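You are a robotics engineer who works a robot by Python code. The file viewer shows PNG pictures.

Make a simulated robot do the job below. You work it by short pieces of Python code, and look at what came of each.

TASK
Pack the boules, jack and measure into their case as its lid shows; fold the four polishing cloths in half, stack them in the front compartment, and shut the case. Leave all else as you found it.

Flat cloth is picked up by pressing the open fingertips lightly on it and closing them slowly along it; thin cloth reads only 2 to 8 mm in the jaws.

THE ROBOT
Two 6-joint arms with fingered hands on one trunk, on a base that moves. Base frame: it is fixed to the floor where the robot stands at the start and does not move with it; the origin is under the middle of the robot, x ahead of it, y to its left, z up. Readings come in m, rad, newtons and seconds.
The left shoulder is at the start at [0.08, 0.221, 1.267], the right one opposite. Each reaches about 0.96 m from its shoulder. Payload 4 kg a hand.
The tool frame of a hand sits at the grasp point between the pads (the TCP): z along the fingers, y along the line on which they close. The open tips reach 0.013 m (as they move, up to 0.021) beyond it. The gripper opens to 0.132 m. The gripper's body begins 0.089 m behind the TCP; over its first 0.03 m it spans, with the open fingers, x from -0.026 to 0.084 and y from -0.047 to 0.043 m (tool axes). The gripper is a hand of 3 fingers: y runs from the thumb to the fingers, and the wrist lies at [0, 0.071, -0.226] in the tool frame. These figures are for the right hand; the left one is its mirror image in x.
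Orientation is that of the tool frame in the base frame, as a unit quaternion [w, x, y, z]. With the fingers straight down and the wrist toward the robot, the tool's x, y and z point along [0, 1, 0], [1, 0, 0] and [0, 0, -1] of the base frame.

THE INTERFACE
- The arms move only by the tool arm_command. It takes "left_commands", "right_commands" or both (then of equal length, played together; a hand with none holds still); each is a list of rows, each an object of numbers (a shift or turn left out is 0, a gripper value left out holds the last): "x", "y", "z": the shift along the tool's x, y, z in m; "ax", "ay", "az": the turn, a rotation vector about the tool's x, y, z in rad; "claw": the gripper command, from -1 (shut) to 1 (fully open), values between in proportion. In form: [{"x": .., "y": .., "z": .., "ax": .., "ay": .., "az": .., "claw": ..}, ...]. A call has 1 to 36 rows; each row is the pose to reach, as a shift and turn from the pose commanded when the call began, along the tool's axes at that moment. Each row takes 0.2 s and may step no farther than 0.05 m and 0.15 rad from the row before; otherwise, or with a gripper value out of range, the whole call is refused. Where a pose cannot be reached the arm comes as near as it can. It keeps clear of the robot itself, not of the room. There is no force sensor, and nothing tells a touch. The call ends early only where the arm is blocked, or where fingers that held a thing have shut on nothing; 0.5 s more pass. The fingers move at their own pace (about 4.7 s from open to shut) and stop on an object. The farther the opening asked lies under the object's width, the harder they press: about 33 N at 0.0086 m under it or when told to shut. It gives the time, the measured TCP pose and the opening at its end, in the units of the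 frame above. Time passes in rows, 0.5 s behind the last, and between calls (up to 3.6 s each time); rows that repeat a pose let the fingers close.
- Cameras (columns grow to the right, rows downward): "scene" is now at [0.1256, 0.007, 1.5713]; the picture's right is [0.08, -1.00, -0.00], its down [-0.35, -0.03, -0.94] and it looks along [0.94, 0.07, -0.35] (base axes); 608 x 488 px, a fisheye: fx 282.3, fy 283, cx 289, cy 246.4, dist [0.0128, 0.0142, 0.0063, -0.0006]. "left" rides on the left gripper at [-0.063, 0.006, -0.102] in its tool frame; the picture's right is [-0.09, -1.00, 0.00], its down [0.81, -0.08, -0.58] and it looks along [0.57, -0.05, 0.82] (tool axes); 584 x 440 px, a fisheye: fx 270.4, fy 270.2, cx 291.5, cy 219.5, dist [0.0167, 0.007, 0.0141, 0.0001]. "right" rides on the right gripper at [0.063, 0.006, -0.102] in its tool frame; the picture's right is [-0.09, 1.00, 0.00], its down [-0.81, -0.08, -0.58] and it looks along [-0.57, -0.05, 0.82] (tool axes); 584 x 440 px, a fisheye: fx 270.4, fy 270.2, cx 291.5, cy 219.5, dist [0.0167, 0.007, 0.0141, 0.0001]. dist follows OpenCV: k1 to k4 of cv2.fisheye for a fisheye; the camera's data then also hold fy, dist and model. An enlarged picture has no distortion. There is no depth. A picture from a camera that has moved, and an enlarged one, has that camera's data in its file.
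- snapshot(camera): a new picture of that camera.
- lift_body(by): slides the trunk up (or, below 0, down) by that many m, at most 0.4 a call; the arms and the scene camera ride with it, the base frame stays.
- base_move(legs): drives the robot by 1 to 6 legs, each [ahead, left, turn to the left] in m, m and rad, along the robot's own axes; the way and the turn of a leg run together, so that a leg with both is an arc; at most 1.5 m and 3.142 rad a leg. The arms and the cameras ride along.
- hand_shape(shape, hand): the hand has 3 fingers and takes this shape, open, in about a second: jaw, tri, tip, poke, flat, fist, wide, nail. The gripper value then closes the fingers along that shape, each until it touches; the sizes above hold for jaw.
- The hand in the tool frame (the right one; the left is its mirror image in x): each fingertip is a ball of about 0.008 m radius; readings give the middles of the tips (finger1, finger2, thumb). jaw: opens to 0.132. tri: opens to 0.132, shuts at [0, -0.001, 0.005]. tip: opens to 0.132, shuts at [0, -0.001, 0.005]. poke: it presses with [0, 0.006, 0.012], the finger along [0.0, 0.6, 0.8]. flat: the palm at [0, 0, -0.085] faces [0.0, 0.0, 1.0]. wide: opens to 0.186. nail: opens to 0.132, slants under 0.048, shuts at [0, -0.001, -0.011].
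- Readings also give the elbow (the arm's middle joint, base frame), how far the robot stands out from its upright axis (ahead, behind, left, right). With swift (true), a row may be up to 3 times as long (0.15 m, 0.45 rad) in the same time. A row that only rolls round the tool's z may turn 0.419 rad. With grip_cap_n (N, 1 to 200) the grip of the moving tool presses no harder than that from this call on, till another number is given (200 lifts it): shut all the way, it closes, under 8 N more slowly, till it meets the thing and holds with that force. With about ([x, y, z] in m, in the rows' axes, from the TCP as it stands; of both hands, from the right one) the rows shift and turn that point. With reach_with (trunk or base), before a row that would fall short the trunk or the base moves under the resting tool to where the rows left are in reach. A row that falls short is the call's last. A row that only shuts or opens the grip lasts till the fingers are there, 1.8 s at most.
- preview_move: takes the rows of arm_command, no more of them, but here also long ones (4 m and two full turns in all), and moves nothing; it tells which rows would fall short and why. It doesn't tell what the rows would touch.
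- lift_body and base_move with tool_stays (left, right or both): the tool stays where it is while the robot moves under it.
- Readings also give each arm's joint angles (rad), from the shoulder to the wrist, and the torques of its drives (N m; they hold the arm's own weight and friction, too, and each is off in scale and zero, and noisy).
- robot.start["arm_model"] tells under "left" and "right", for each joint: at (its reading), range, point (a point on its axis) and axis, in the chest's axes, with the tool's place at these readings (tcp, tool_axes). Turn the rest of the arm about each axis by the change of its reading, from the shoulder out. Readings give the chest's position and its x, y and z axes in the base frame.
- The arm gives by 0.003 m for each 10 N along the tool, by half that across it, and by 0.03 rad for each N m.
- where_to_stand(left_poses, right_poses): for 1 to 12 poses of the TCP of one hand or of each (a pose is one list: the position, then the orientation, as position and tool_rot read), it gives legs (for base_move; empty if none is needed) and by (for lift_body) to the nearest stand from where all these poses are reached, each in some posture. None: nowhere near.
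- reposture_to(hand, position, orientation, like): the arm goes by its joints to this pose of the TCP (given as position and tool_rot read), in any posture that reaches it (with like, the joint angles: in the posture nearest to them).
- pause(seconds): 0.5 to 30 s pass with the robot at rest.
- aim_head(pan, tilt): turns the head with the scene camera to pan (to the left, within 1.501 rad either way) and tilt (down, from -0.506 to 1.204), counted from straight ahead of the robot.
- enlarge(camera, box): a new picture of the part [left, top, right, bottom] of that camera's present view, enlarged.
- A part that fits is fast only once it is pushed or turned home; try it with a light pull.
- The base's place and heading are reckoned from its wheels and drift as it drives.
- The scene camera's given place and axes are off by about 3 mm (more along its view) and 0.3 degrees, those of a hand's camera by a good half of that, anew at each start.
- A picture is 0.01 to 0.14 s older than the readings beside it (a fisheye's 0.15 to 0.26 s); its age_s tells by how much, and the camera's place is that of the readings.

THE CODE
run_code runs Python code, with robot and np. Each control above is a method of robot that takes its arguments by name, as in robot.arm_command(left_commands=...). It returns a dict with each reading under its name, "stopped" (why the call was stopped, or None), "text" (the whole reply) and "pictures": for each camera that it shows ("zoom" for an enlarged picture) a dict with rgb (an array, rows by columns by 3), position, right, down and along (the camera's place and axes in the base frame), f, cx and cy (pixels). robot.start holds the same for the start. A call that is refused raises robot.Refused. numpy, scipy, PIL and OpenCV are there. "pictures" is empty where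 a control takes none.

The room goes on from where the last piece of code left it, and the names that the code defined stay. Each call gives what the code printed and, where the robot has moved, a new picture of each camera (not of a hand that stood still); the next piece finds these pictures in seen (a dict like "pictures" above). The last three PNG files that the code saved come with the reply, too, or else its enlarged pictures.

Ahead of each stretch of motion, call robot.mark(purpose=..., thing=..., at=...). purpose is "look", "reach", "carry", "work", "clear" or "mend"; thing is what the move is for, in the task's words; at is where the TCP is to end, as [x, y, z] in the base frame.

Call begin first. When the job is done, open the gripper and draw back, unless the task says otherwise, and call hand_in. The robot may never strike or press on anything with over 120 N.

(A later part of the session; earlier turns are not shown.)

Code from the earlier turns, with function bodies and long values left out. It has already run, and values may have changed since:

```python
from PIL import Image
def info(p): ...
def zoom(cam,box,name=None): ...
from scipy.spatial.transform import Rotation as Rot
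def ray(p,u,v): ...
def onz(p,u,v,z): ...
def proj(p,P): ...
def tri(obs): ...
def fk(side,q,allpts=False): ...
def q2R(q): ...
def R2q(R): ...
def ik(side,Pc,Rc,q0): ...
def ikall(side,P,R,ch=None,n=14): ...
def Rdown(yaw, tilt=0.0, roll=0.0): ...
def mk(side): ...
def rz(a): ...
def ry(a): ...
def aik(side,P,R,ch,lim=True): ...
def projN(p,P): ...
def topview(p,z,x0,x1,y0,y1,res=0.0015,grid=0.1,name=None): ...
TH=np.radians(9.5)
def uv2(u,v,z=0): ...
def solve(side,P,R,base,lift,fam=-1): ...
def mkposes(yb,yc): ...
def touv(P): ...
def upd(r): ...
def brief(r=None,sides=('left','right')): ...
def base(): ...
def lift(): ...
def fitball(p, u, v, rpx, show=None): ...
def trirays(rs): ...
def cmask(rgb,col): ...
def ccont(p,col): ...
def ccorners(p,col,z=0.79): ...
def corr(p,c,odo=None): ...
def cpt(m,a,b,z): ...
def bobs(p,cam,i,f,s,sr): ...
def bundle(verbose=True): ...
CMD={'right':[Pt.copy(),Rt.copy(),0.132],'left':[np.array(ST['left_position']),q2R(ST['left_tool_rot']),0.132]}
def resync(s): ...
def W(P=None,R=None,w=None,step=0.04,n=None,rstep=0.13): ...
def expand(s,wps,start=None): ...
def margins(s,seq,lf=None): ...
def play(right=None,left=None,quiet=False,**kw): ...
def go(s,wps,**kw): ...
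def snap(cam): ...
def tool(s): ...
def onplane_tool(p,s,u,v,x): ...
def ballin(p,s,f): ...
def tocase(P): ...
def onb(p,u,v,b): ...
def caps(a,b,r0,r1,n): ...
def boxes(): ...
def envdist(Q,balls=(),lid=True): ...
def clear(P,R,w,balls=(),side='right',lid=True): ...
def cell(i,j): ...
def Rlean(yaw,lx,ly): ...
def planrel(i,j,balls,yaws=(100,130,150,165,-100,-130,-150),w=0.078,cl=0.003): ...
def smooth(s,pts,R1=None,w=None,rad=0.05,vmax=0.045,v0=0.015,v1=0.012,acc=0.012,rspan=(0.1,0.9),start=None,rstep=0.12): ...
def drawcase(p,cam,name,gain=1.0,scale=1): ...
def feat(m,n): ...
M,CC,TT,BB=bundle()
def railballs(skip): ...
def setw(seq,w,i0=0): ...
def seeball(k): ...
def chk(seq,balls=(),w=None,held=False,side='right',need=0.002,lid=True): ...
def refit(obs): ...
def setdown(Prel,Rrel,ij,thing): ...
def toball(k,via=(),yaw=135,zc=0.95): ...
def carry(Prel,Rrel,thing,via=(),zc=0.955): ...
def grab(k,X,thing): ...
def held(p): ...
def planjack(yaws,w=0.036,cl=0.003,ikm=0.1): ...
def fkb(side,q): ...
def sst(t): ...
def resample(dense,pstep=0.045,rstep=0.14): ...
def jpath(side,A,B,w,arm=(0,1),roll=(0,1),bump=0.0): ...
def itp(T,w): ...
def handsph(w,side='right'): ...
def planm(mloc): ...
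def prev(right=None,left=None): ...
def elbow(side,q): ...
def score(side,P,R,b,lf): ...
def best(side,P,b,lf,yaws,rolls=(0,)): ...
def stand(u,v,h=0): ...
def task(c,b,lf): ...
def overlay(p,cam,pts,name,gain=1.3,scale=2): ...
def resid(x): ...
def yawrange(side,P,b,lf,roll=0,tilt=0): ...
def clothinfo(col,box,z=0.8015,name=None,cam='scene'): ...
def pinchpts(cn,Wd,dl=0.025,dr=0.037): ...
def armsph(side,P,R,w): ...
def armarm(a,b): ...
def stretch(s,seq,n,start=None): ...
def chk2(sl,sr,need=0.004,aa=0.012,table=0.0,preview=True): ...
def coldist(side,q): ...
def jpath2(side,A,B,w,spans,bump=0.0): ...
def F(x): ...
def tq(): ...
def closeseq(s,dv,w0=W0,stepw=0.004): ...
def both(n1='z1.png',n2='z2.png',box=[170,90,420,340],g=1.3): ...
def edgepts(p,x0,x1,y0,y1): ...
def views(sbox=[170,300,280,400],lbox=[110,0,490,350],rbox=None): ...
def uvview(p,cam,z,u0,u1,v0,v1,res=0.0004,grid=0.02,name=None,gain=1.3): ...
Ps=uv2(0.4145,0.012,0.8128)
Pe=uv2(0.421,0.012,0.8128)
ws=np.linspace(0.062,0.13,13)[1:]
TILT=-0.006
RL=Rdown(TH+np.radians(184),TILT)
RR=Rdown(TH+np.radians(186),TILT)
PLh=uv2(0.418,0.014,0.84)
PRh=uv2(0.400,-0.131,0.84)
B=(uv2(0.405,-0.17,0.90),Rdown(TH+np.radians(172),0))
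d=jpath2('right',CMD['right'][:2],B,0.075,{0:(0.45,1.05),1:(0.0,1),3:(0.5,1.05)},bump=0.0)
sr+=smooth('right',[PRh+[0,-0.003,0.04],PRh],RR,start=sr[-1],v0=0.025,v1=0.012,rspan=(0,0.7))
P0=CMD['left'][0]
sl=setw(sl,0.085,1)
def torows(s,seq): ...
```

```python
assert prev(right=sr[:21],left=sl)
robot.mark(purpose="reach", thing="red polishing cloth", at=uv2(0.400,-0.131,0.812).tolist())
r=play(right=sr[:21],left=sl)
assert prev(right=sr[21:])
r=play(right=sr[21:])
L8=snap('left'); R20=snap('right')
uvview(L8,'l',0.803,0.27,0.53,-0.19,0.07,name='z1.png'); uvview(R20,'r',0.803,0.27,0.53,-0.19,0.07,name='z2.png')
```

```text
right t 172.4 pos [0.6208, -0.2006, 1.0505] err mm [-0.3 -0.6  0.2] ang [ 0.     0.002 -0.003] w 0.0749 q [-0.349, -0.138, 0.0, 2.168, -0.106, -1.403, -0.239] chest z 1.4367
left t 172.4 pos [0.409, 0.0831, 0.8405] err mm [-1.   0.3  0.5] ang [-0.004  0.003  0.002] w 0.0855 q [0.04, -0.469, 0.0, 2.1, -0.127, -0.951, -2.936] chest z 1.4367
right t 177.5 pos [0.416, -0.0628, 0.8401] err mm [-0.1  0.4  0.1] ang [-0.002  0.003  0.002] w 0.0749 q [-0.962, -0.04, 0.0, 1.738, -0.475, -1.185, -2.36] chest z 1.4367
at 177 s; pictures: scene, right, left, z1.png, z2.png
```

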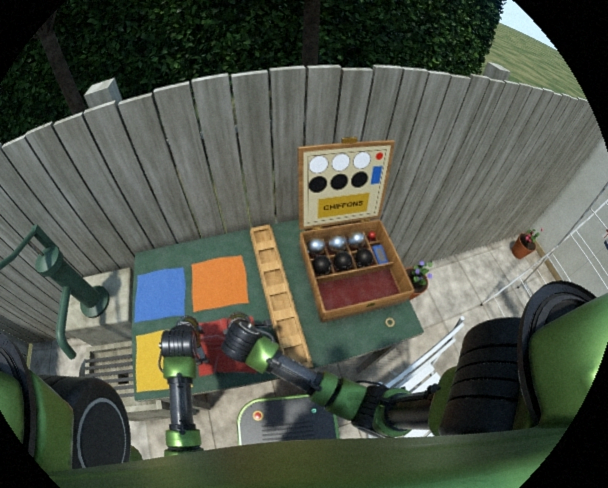

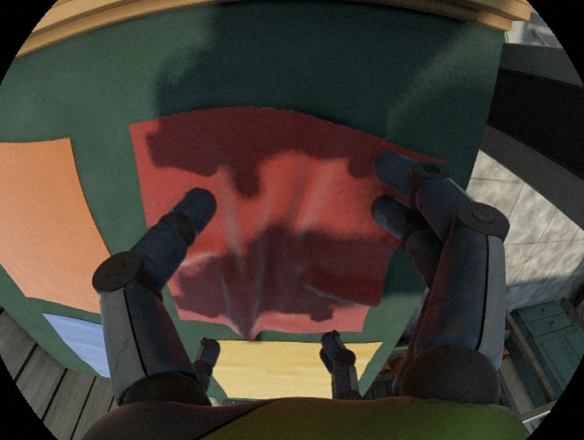

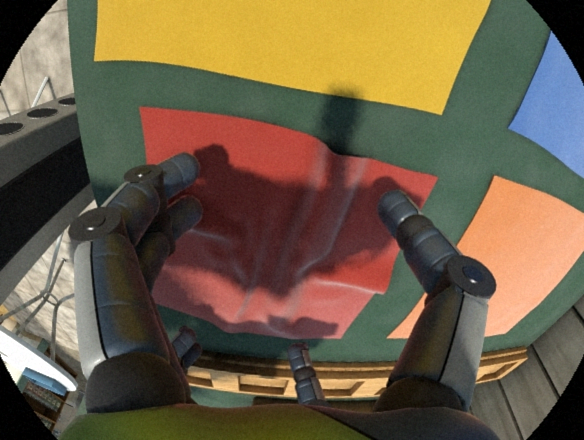

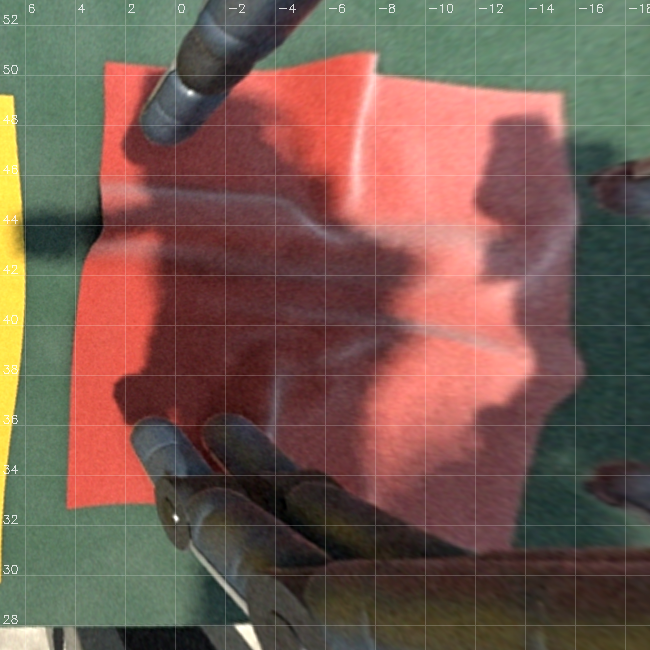

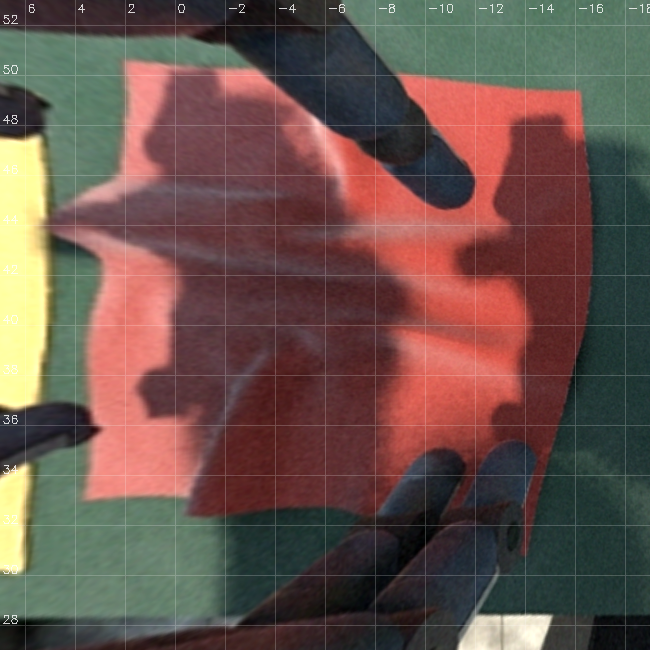

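```python
PL0=uv2(0.4165,0.014,0.8118); PR0=uv2(0.3995,-0.134,0.8118)
sl=smooth('left',[PL0],vmax=0.012,v0=0.01,v1=0.002,acc=0.003); sr=smooth('right',[PR0],vmax=0.012,v0=0.01,v1=0.002,acc=0.003)
r=play(right=sr,left=sl,grip_cap_n=10); tq()
robot.mark(purpose="work", thing="red polishing cloth", at=PR0.tolist())
r=play(left=[(PL0,RL,float(w)) for w in np.linspace(0.085,0.05,9)[1:]],right=[(PR0,RR,float(w)) for w in np.linspace(0.075,0.047,9)[1:]]); tq()
def hands(box=[100,40,490,370],g=1.4):
    for cam,n in(('left','z1.png'),('right','z2.png')): Image.fromarray(np.clip(zoom(cam,box)['rgb']*g,0,255).astype(np.uint8)).save(n)
hands(); uvview(snap('left'),'l',0.803,0.27,0.53,-0.19,0.07,name='z3.png')
```

```text
right t 178.9 pos [0.4161, -0.0659, 0.815] err mm [-0.   0.3  3.2] ang [0.    0.002 0.002] w 0.0748 q [-0.955, -0.042, 0.0, 1.667, -0.483, -1.117, -2.328] chest z 1.4369
left t 178.9 pos [0.4077, 0.0827, 0.8145] err mm [-0.8  0.1  2.7] ang [0.001 0.004 0.002] w 0.0851 q [0.04, -0.468, 0.0, 2.019, -0.136, -0.869, -2.922] chest z 1.4369
torques L [0.72, -1.31, 0.16, 5.23, -0.1, 0.2, -0.1] R [2.6, 5.89, 1.25, 6.23, 0.04, -0.14, 0.13]
tips L [[-0.0124, 0.0502, 0.0051], [0.0123, 0.0506, 0.0058], [-0.0004, -0.0508, 0.0037]] R [[0.0117, 0.0448, 0.005], [-0.0119, 0.046, 0.0051], [0.0, -0.046, 0.0039]]
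right t 184.9 pos [0.4141, -0.0663, 0.8152] err mm [-2.  -0.1  3.4] ang [0.    0.002 0.002] w 0.046 q [-0.958, -0.045, 0.0, 1.67, -0.487, -1.119, -2.325] chest z 1.4367
left t 184.9 pos [0.4071, 0.0827, 0.815] err mm [-1.4  0.1  3.2] ang [0.006 0.003 0.002] w 0.0529 q [0.038, -0.471, 0.0, 2.021, -0.138, -0.866, -2.92] chest z 1.4367
torques L [0.0, -0.89, 0.21, 5.45, -0.11, 0.36, 0.08] R [2.73, 6.81, 1.7, 5.88, -0.27, 0.43, 0.22]
tips L [[-0.0125, 0.0336, 0.0046], [0.0121, 0.0349, 0.0056], [-0.0002, -0.036, 0.004]] R [[0.0118, 0.0299, 0.0048], [-0.0119, 0.0325, 0.0054], [-0.0002, -0.0323, 0.004]]
at 185 s; pictures: scene, right, left, z1.png, z2.png, z3.png
```

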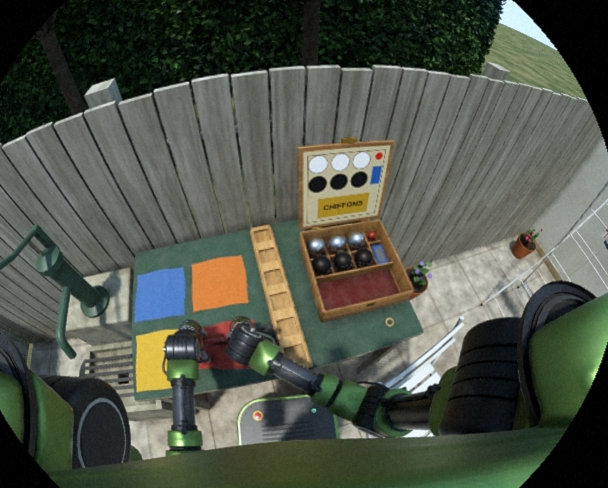

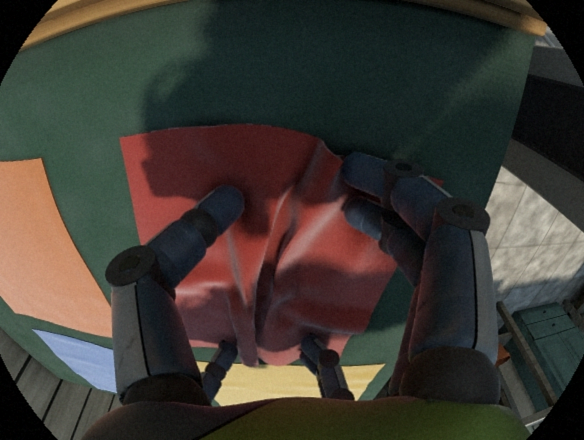

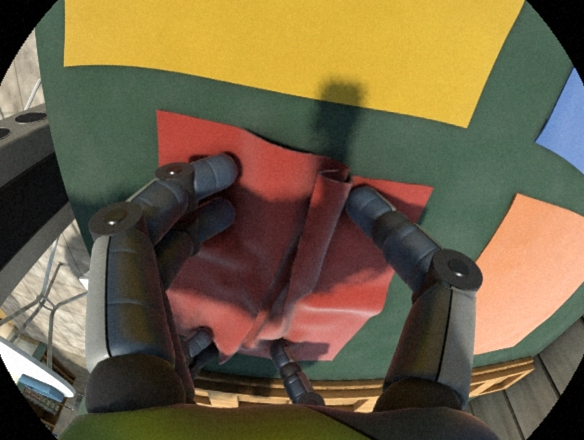

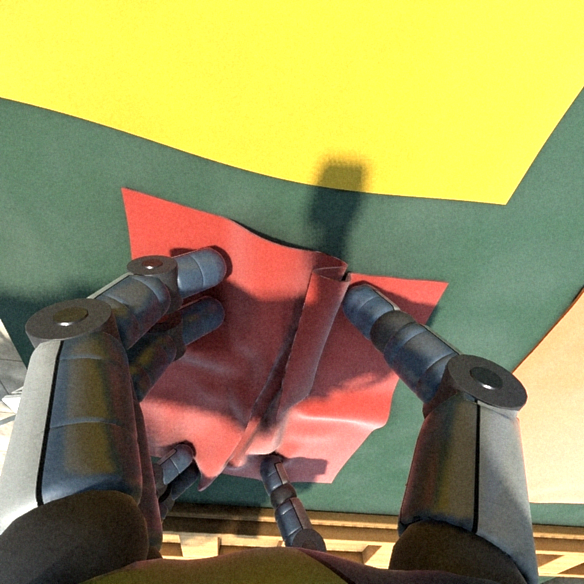

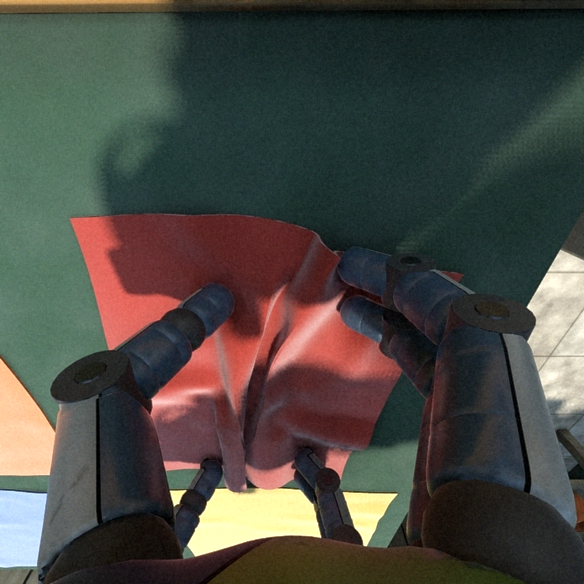

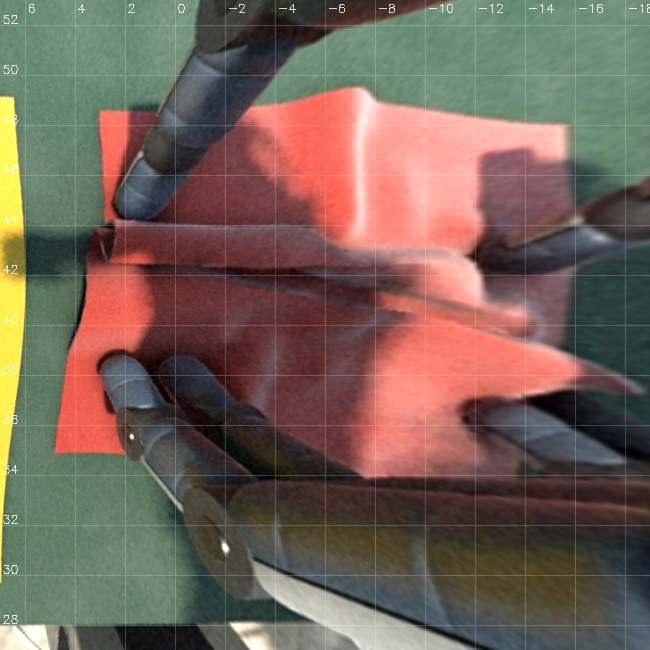

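```python
r=play(left=[(PL0,RL,w) for w in(0.035,0.02,0.0)],right=[(PR0,RR,w) for w in(0.032,0.018,0.0)]); tq()
hands(); uvview(snap('left'),'l',0.803,0.27,0.53,-0.19,0.07,name='z3.png')
```

```text
right t 187.0 pos [0.4155, -0.0661, 0.8126] err mm [-0.6  0.1  0.8] ang [-0.002  0.003  0.004] w 0.0181 q [-0.956, -0.044, 0.0, 1.663, -0.487, -1.114, -2.323] chest z 1.4367
left t 187.0 pos [0.4073, 0.083, 0.8129] err mm [-1.2  0.4  1.1] ang [-0.002  0.003  0.002] w 0.0133 q [0.04, -0.469, 0.0, 2.018, -0.138, -0.867, -2.92] chest z 1.4367
torques L [0.12, 0.6, 0.26, 7.26, -0.12, 0.48, 0.03] R [2.56, 8.01, 1.26, 7.35, -0.18, 0.24, 0.18]
tips L [[-0.0125, 0.0102, 0.003], [0.0119, 0.0108, 0.0028], [0.0, -0.0085, 0.0008]] R [[0.0122, 0.0134, 0.0031], [-0.012, 0.0102, 0.0016], [-0.0006, -0.0096, -0.0005]]
at 187 s; pictures: scene, right, left, z1.png, z2.png, z3.png
```

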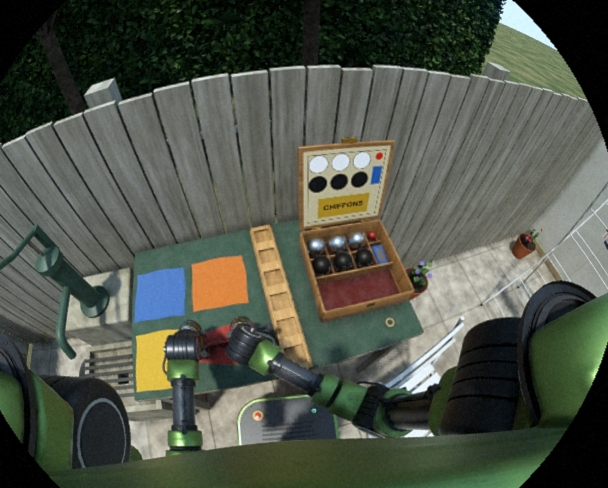

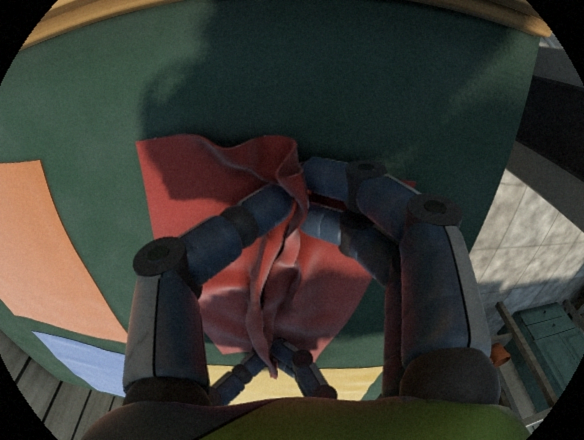

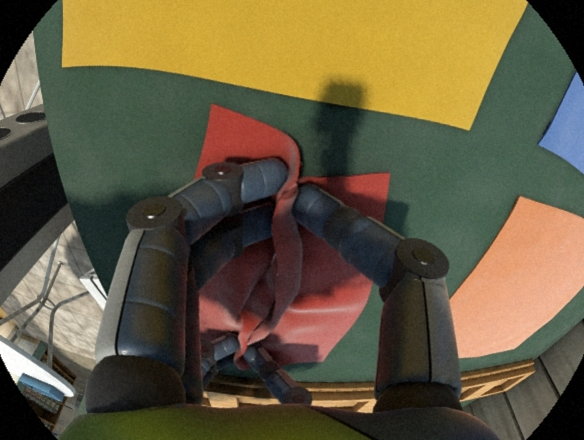

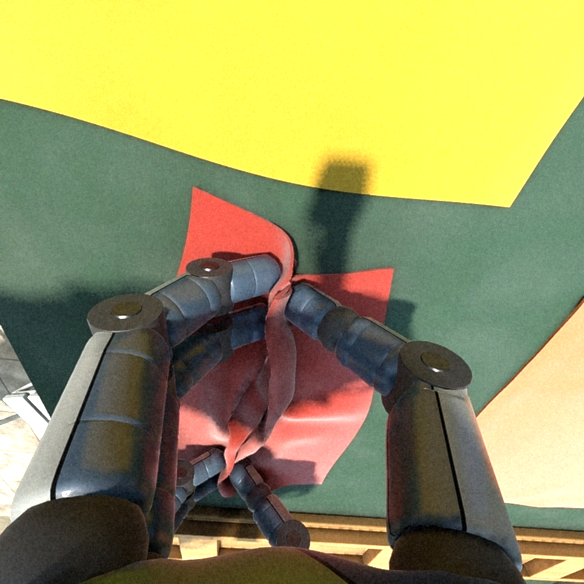

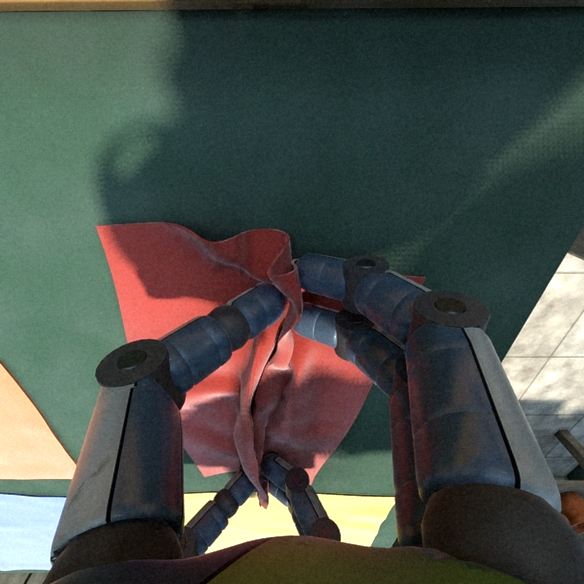

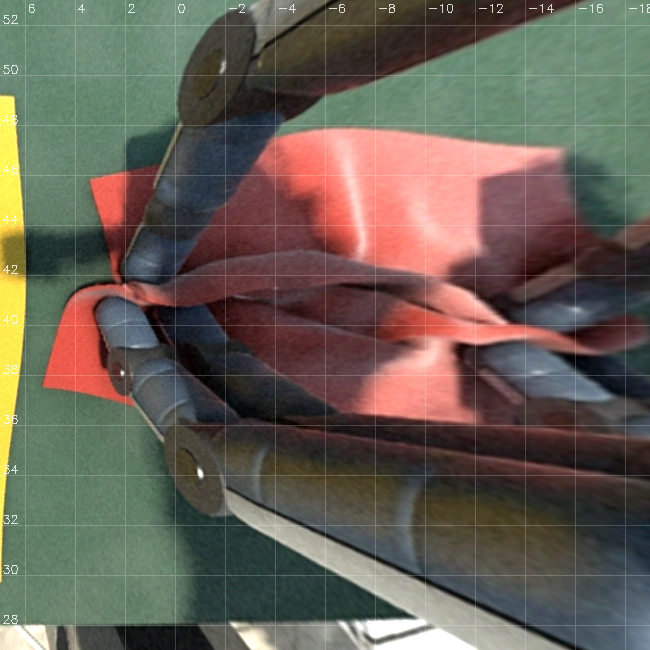

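```python
robot.mark(purpose="mend", thing="red polishing cloth", at=PR0.tolist())
n=15; ts=np.linspace(0,1,n+1)[1:]
sl=[(PL0+uv2(-0.008*t,0.004*t,0.0003),RL,float(0.02+(0.115-0.02)*t)) for t in ts]
sr=[(PR0+uv2(0,-0.011*t,0.0003),RR,float(0.02+(0.092-0.02)*t)) for t in ts]
r=play(left=sl,right=sr,grip_cap_n=15); tq()
uvview(snap('left'),'l',0.803,0.27,0.53,-0.19,0.07,name='z1.png'); uvview(snap('right'),'r',0.803,0.27,0.53,-0.19,0.07,name='z2.png')
```

```text
right t 194.1 pos [0.418, -0.0763, 0.815] err mm [0.  0.8 2.9] ang [ 0.003 -0.     0.002] w 0.077 q [-0.935, -0.066, 0.0, 1.691, -0.476, -1.103, -2.346] chest z 1.4369
left t 194.1 pos [0.4002, 0.0853, 0.8157] err mm [0.3 0.1 3.6] ang [0.004 0.004 0.002] w 0.1118 q [0.054, -0.49, 0.0, 2.037, -0.127, -0.859, -2.937] chest z 1.4369
torques L [0.03, -2.53, 0.2, 4.82, 0.0, -0.24, 0.01] R [3.03, 6.39, 1.49, 5.65, 0.01, -0.22, 0.01]
tips L [[-0.0126, 0.0559, 0.0069], [0.0123, 0.0584, 0.0068], [-0.0001, -0.0582, 0.0075]] R [[0.0122, 0.0428, 0.0045], [-0.0122, 0.0533, 0.0045], [-0.0007, -0.045, 0.0037]]
at 194 s; pictures: scene, right, left, z1.png, z2.png
```

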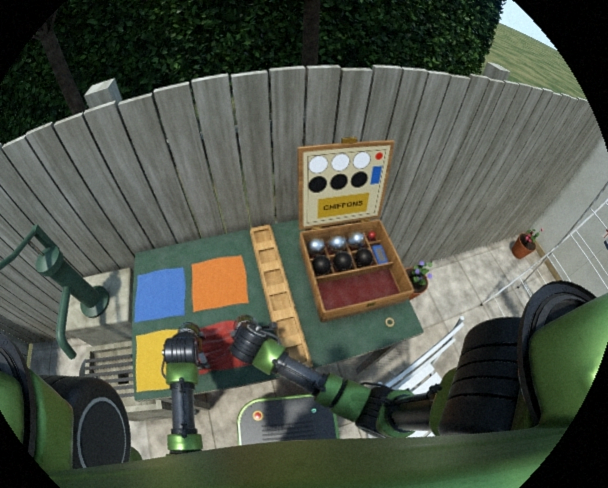

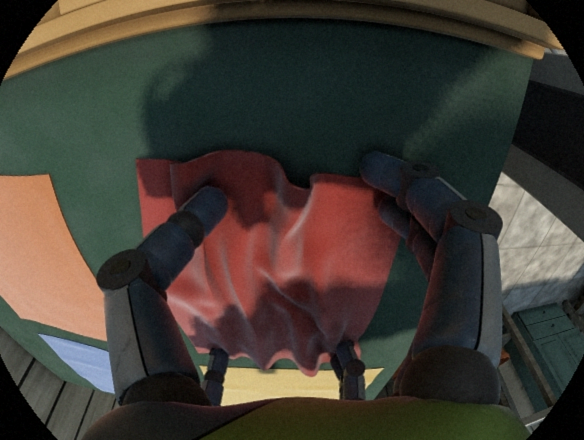

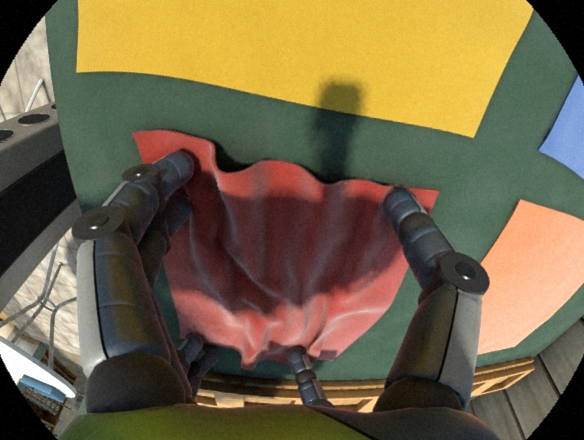

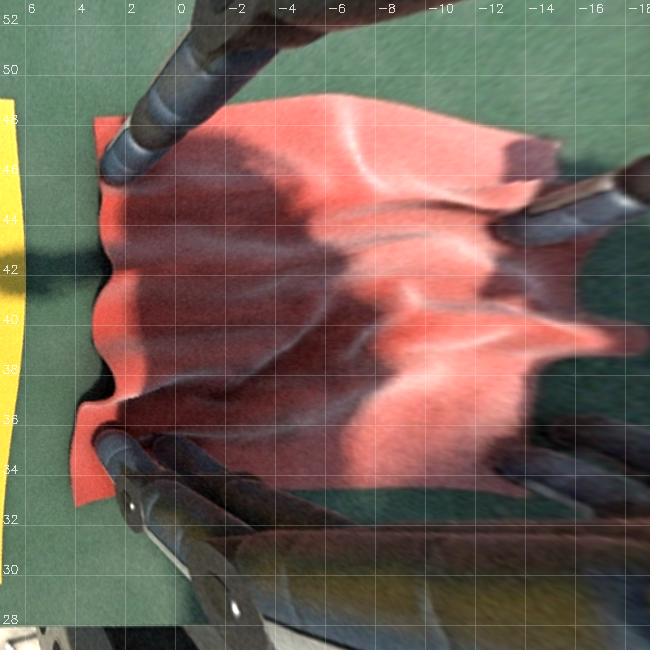

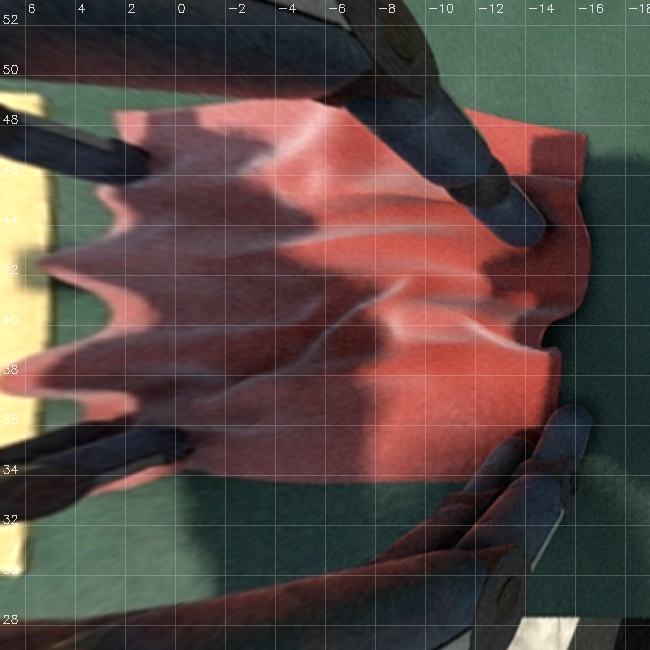

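```python
RR2=Rdown(TH+np.radians(174),TILT); P1=CMD['right'][0]; Pn=uv2(0.409,-0.134,0.8137)
sr=[(P1+[0,0,0.008],RR,0.085),(P1+[0,0,0.017],RR,0.093)]; sr+=smooth('right',[Pn+[0,0,0.017],Pn],RR2,start=sr[-1],vmax=0.008,v0=0.006,v1=0.002,acc=0.002,rad=0.006,rspan=(0,0.5))
Pl=CMD['left'][0].copy(); Pl[2]=0.8137
r=play(right=sr,left=[(Pl,RL,0.112)],grip_cap_n=200); tq()
uvview(snap('right'),'r',0.803,0.27,0.53,-0.19,0.07,name='z3.png')
ts=np.linspace(0,1,9)[1:]
r=play(left=[(Pl+uv2(0,0.002*t),RL,float(0.112+0.02*min(1,2*t))) for t in ts],right=[(Pn+uv2(0,-0.008*t),RR2,float(0.093+0.039*t)) for t in ts]); tq()
uvview(snap('left'),'l',0.803,0.27,0.53,-0.19,0.07,name='z1.png'); uvview(snap('right'),'r',0.803,0.27,0.53,-0.19,0.07,name='z2.png')
```

```text
right t 196.2 pos [0.4254, -0.0646, 0.8157] err mm [-0.1  0.1  2. ] ang [-0.001 -0.002 -0.001] w 0.093 q [-0.962, -0.002, 0.0, 1.627, -0.572, -1.22, -2.126] chest z 1.4367
left t 196.2 pos [0.3985, 0.0856, 0.8147] err mm [-1.4  0.4  1. ] ang [-0.002  0.003  0.002] w 0.1113 q [0.056, -0.494, 0.0, 2.037, -0.124, -0.86, -2.941] chest z 1.4367
torques L [0.16, 0.2, 0.17, 7.25, -0.08, 0.51, 0.04] R [1.76, 8.32, 1.44, 7.42, -0.07, -0.05, 0.15]
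tips L [[-0.0113, 0.0638, 0.006], [0.0116, 0.0631, 0.0044], [-0.001, -0.0644, 0.0043]] R [[0.0122, 0.0537, 0.0055], [-0.012, 0.0537, 0.0054], [-0.0001, -0.0548, 0.0045]]
right t 198.1 pos [0.4269, -0.0726, 0.8143] err mm [ 0.1 -0.1  0.6] ang [-0.001 -0.002 -0.001] w 0.1313 q [-0.948, -0.017, 0.0, 1.639, -0.567, -1.211, -2.14] chest z 1.4367
left t 198.1 pos [0.3985, 0.0871, 0.8142] err mm [-1.1 -0.   0.5] ang [-0.002  0.003  0.002] w 0.1306 q [0.063, -0.494, 0.0, 2.035, -0.119, -0.857, -2.951] chest z 1.4367
torques L [0.17, 0.06, 0.28, 7.23, -0.11, 0.5, 0.02] R [2.46, 8.78, 1.54, 8.64, 0.02, -0.04, 0.07]
tips L [[-0.012, 0.0732, 0.0049], [0.0123, 0.0742, 0.0048], [0.0001, -0.0746, 0.0039]] R [[0.0117, 0.0726, 0.0048], [-0.0119, 0.0754, 0.0056], [0.0004, -0.0759, 0.0042]]
at 198 s; pictures: scene, right, left, z3.png, z1.png, z2.png
```

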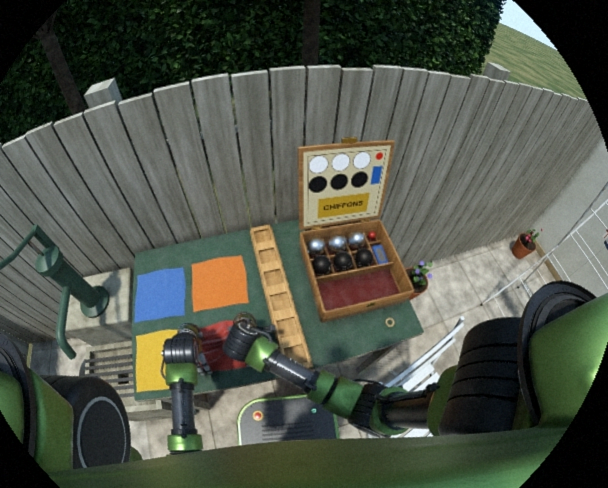

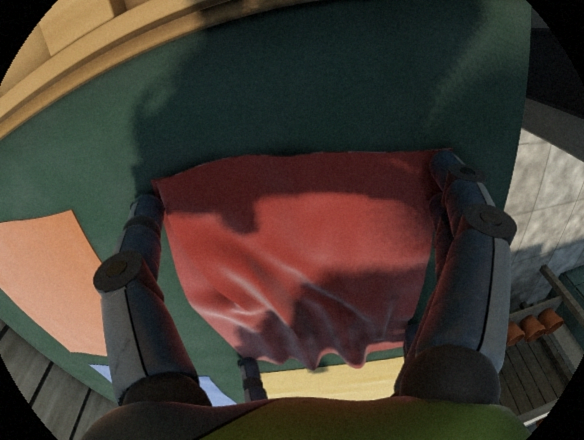

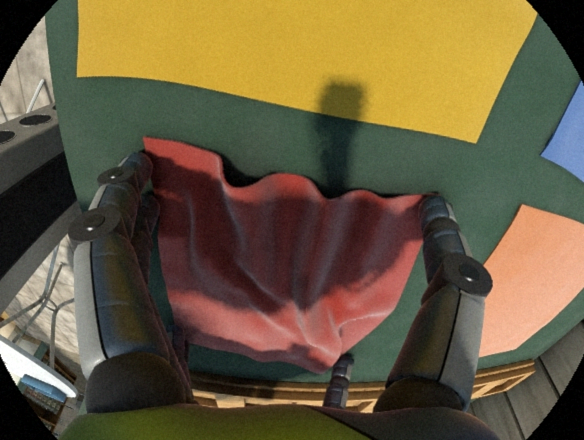

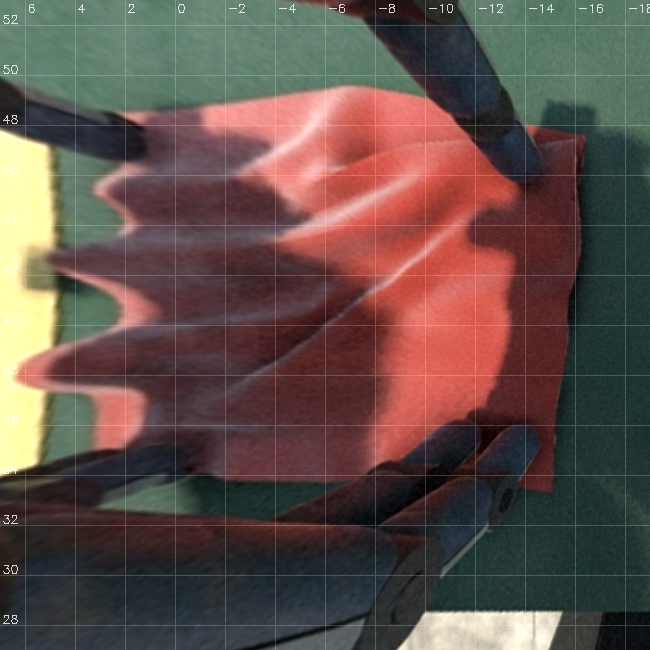

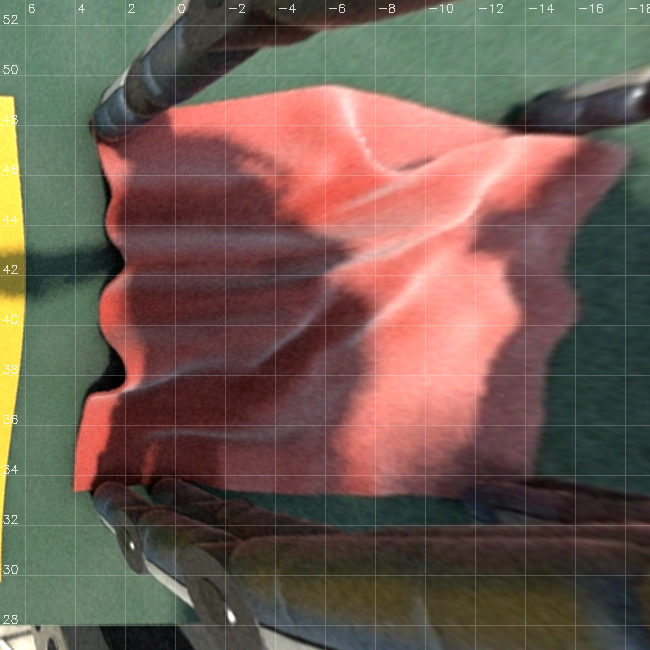

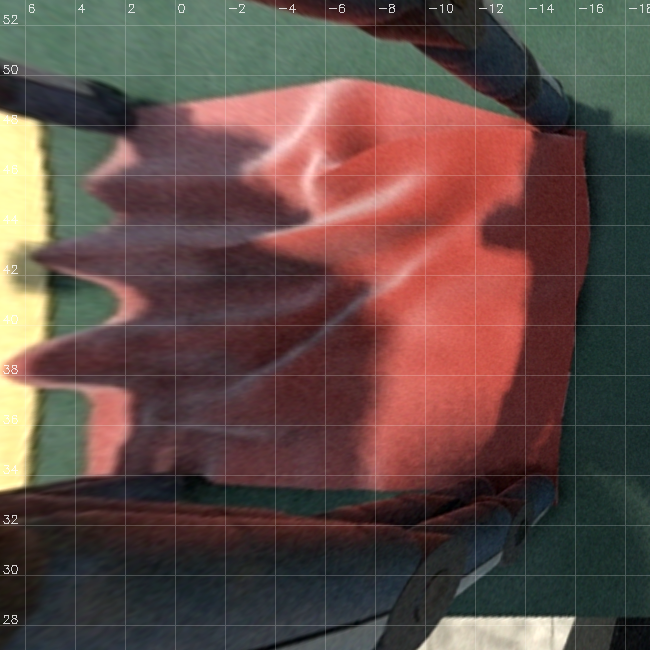

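```python
RL2=Rdown(TH+np.radians(190),TILT); RR2=Rdown(TH+np.radians(182),TILT)
Al=uv2(0.354,0.020,0.8118); Ar=uv2(0.356,-0.128,0.8118); P0=CMD['left'][0]; P1=CMD['right'][0]
def hop(s,P1_,R1,w,h=0.03,n=None):
    P0=CMD[s][0]; q=smooth(s,[P0+[0,0,h],P1_+[0,0,h],P1_],R1,w=w,vmax=0.012,v0=0.012,v1=0.002,acc=0.003,rad=0.015,rspan=(0.2,0.7))
    return [(P,R,CMD[s][2] if i==0 else w_) for i,(P,R,w_) in enumerate(q)]
sl=hop('left',Al,RL2,0.012,0.035); sr=hop('right',Ar,RR2,0.012,0.035); n=max(len(sl),len(sr),16); sl=stretch('left',sl,n); sr=stretch('right',sr,n)
dl=[(Al+uv2(-0.052*t,0.002*t),RL2,0.012) for t in np.linspace(0,1,9)[1:]]; dr=[(Ar+uv2(-0.052*t,-0.002*t),RR2,0.012) for t in np.linspace(0,1,9)[1:]]
chk2(sl+dl,sr+dr,table=-0.003)
print('table edge',touv(onz(corr(snap('right'),CC['r']),527,100,0.8)))
robot.mark(purpose="mend", thing="red polishing cloth", at=dr[-1][0].tolist())
r=play(left=sl,right=sr); tq(); hands()
```

```text
rows 24  min clearance 0.3584 (row 0.0)  ik margin 0.05
rows 24  min clearance 0.1511 (row 0.0)  ik margin 0.66
arm-arm 0.028 (row 15) lowest 0.7989
table edge [ 0.2785 -0.1743  0.8   ]
right t 201.8 pos [0.3717, -0.0677, 0.8151] err mm [-0.5 -0.2  3.3] ang [ 0.    -0.001 -0.002] w 0.0132 q [-1.07, -0.099, 0.0, 1.724, -0.562, -1.206, -2.157] chest z 1.4369
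left t 201.8 pos [0.3446, 0.0783, 0.8151] err mm [-1.2  0.1  3.3] ang [0.003 0.002 0.004] w 0.0125 q [-0.01, -0.637, 0.0, 2.107, -0.276, -0.82, -2.698] chest z 1.4369
torques L [0.05, -3.02, 0.23, 4.9, -0.07, 0.01, 0.04] R [1.89, 6.4, 1.66, 6.03, 0.29, 0.11, 0.24]
tips L [[-0.0122, 0.0147, 0.005], [0.0115, 0.0138, 0.005], [-0.0003, -0.0149, 0.003]] R [[0.0118, 0.0139, 0.0055], [-0.012, 0.014, 0.0049], [0.0001, -0.0144, 0.0043]]
at 202 s; pictures: scene, right, left, z1.png, z2.png
```

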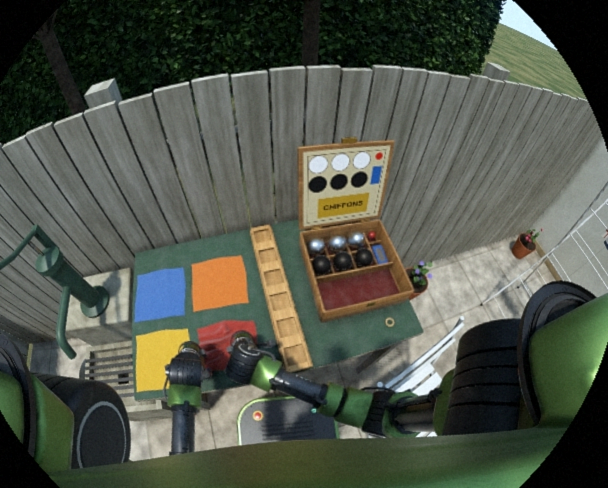

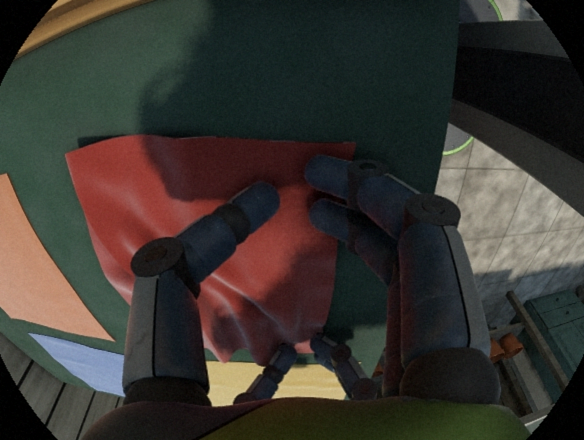

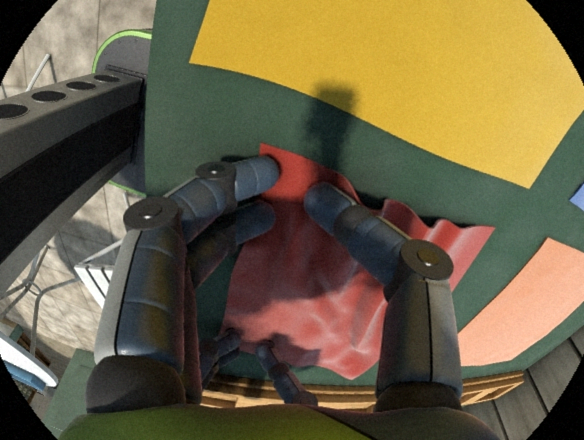

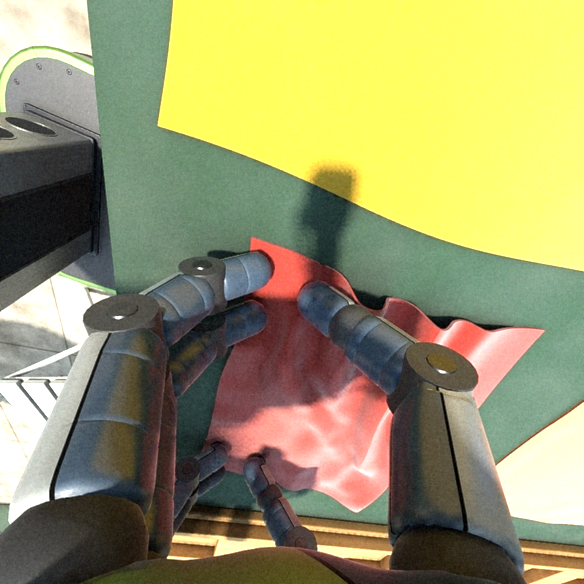

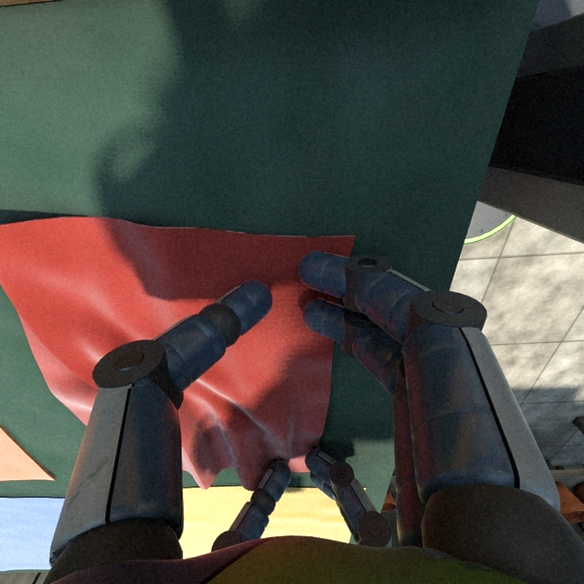

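```python
uvview(snap('right'),'r',0.803,0.25,0.53,-0.19,0.07,name='z3.png')
r=play(left=dl,right=dr); tq()
uvview(snap('left'),'l',0.803,0.25,0.53,-0.19,0.07,name='z1.png'); uvview(snap('right'),'r',0.803,0.25,0.53,-0.19,0.07,name='z2.png')
```

```text
right t 204.1 pos [0.3227, -0.0773, 0.8154] err mm [1.4 0.7 3.6] ang [ 0.008 -0.001 -0.002] w 0.0121 q [-1.199, -0.178, 0.0, 1.801, -0.614, -1.271, -2.037] chest z 1.4368
left t 204.1 pos [0.2958, 0.0717, 0.815] err mm [1.6 0.2 3.2] ang [0.007 0.004 0.004] w 0.0109 q [-0.075, -0.775, 0.0, 2.157, -0.356, -0.752, -2.573] chest z 1.4368
torques L [-0.32, -7.72, 0.22, 4.35, 0.28, -0.71, 0.07] R [-0.78, 1.35, 1.31, 4.06, 1.41, -0.64, 0.28]
tips L [[-0.0122, 0.0147, 0.005], [0.0125, 0.0125, 0.0053], [-0.0003, -0.0149, 0.003]] R [[0.0113, 0.0143, 0.0059], [-0.0123, 0.0151, 0.0067], [-0.0005, -0.0162, 0.004]]
at 204 s; pictures: scene, right, left, z3.png, z1.png, z2.png
```

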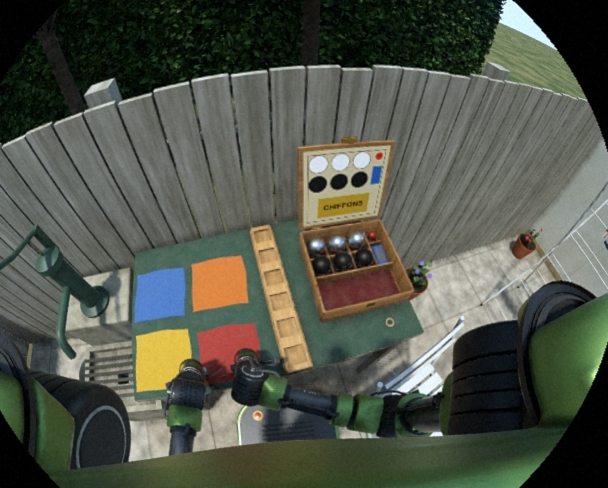

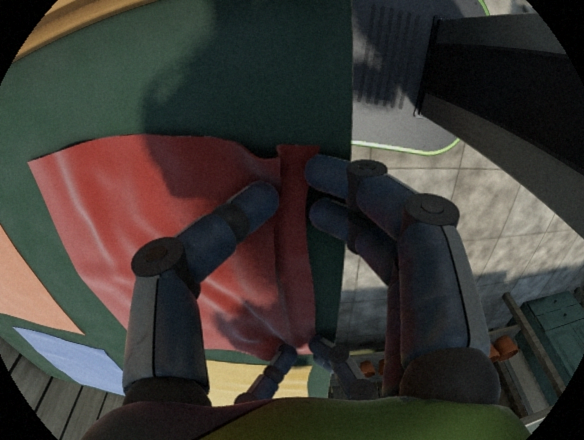

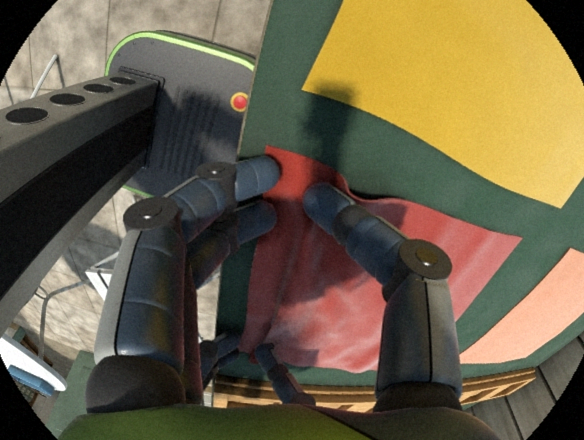

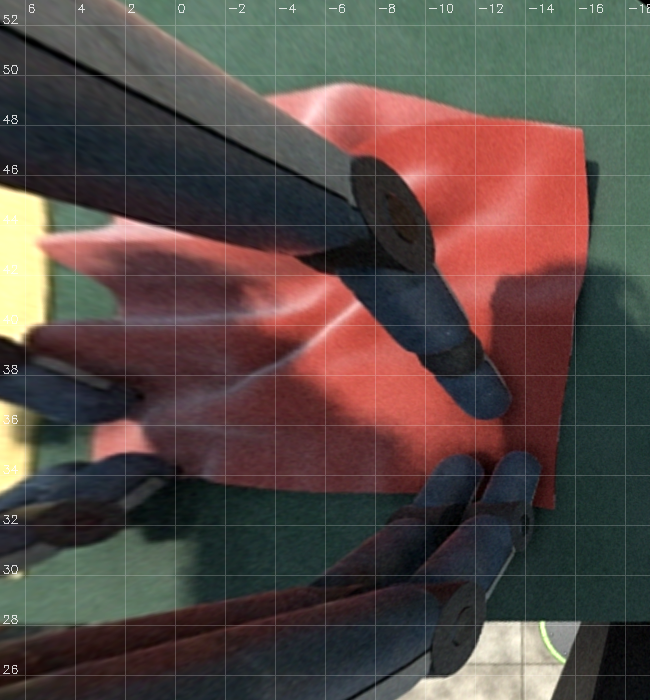

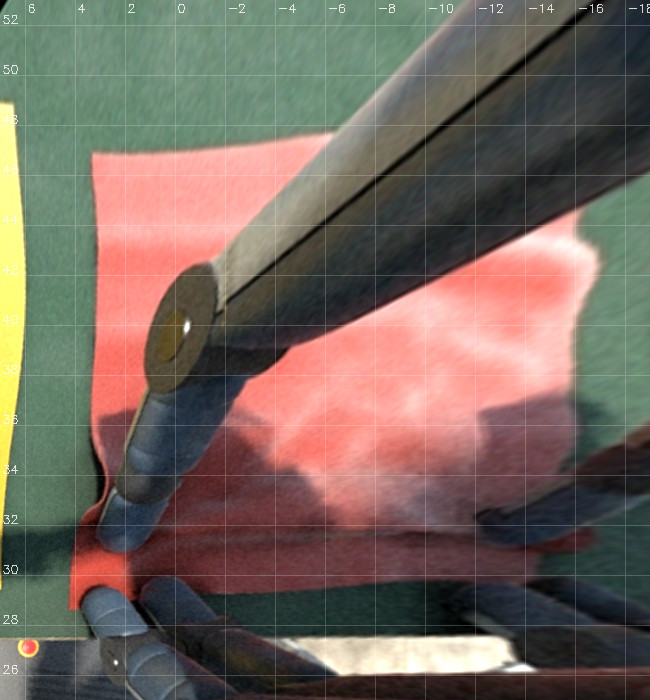

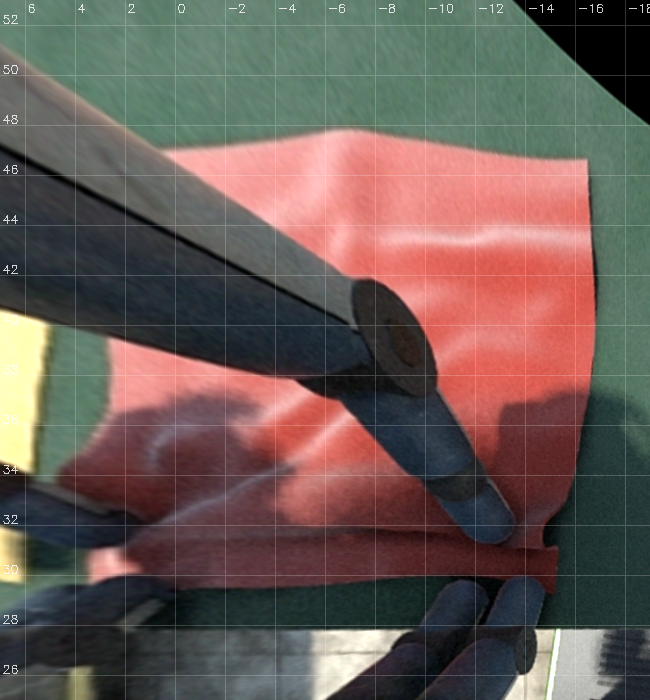

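```python
W0=0.05
RL=Rdown(TH+np.radians(186),TILT); RR=Rdown(TH+np.radians(181),TILT)
PL0=uv2(0.371,0.009,0.8118); PR0=uv2(0.370,-0.138,0.8118)
sl=hop('left',PL0,RL,W0,0.032); sr=hop('right',PR0,RR,W0,0.032); n=max(len(sl),len(sr)); sl=setw(stretch('left',sl,n),0.012); sr=setw(stretch('right',sr,n),0.012); sl=setw(sl,W0,2); sr=setw(sr,W0,2)
chk2(sl,sr,table=-0.003)
robot.mark(purpose="reach", thing="red polishing cloth", at=PR0.tolist())
r=play(left=sl,right=sr,grip_cap_n=10); tq()
uvview(snap('right'),'r',0.803,0.25,0.53,-0.19,0.07,name='z3.png')
robot.mark(purpose="work", thing="red polishing cloth", at=PR0.tolist())
r=play(left=[(PL0,RL,w) for w in(0.042,0.034,0.026)],right=[(PR0,RR,w) for w in(0.042,0.034,0.026)]); tq(); hands()
```

```text
rows 12  min clearance 0.3483 (row 11.0)  ik margin 0.22
rows 12  min clearance 0.1565 (row 11.0)  ik margin 0.66
arm-arm 0.031 (row 11) lowest 0.7990
right t 207.0 pos [0.3874, -0.075, 0.8151] err mm [-0.3  0.   3.3] ang [-0.001 -0.002 -0.004] w 0.0503 q [-1.019, -0.094, 0.0, 1.721, -0.548, -1.189, -2.187] chest z 1.4369
left t 207.0 pos [0.3633, 0.0703, 0.8149] err mm [-1.1  0.2  3.1] ang [0.005 0.006 0.002] w 0.0497 q [-0.033, -0.59, 0.0, 2.086, -0.234, -0.831, -2.766] chest z 1.4369
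torques L [0.26, -3.28, 0.23, 5.32, -0.19, 0.09, 0.04] R [2.36, 5.9, 1.54, 5.68, 0.22, -0.13, 0.1]
tips L [[-0.0125, 0.0333, 0.0052], [0.013, 0.0331, 0.0053], [0.0008, -0.0335, 0.0044]] R [[0.0117, 0.033, 0.0053], [-0.0121, 0.0329, 0.0052], [-0.0001, -0.0341, 0.0038]]
right t 208.6 pos [0.3872, -0.0752, 0.8135] err mm [-0.5 -0.2  1.7] ang [-0.002 -0.001 -0.004] w 0.0215 q [-1.019, -0.094, 0.0, 1.717, -0.546, -1.189, -2.187] chest z 1.4367
left t 208.6 pos [0.3625, 0.0707, 0.8134] err mm [-1.9  0.6  1.6] ang [-0.003  0.004 -0.   ] w 0.0217 q [-0.033, -0.588, 0.0, 2.082, -0.232, -0.836, -2.766] chest z 1.4367
torques L [-0.1, -1.95, 0.18, 7.27, -0.18, 0.53, 0.03] R [2.35, 6.57, 1.4, 7.04, -0.24, 0.27, 0.15]
tips L [[-0.0124, 0.0155, 0.0036], [0.0121, 0.0151, 0.0026], [0.0, -0.0132, 0.0012]] R [[0.0115, 0.0173, 0.0042], [-0.0119, 0.0142, 0.0032], [0.0, -0.0125, 0.0016]]
at 209 s; pictures: scene, right, left, z3.png, z1.png, z2.png
```

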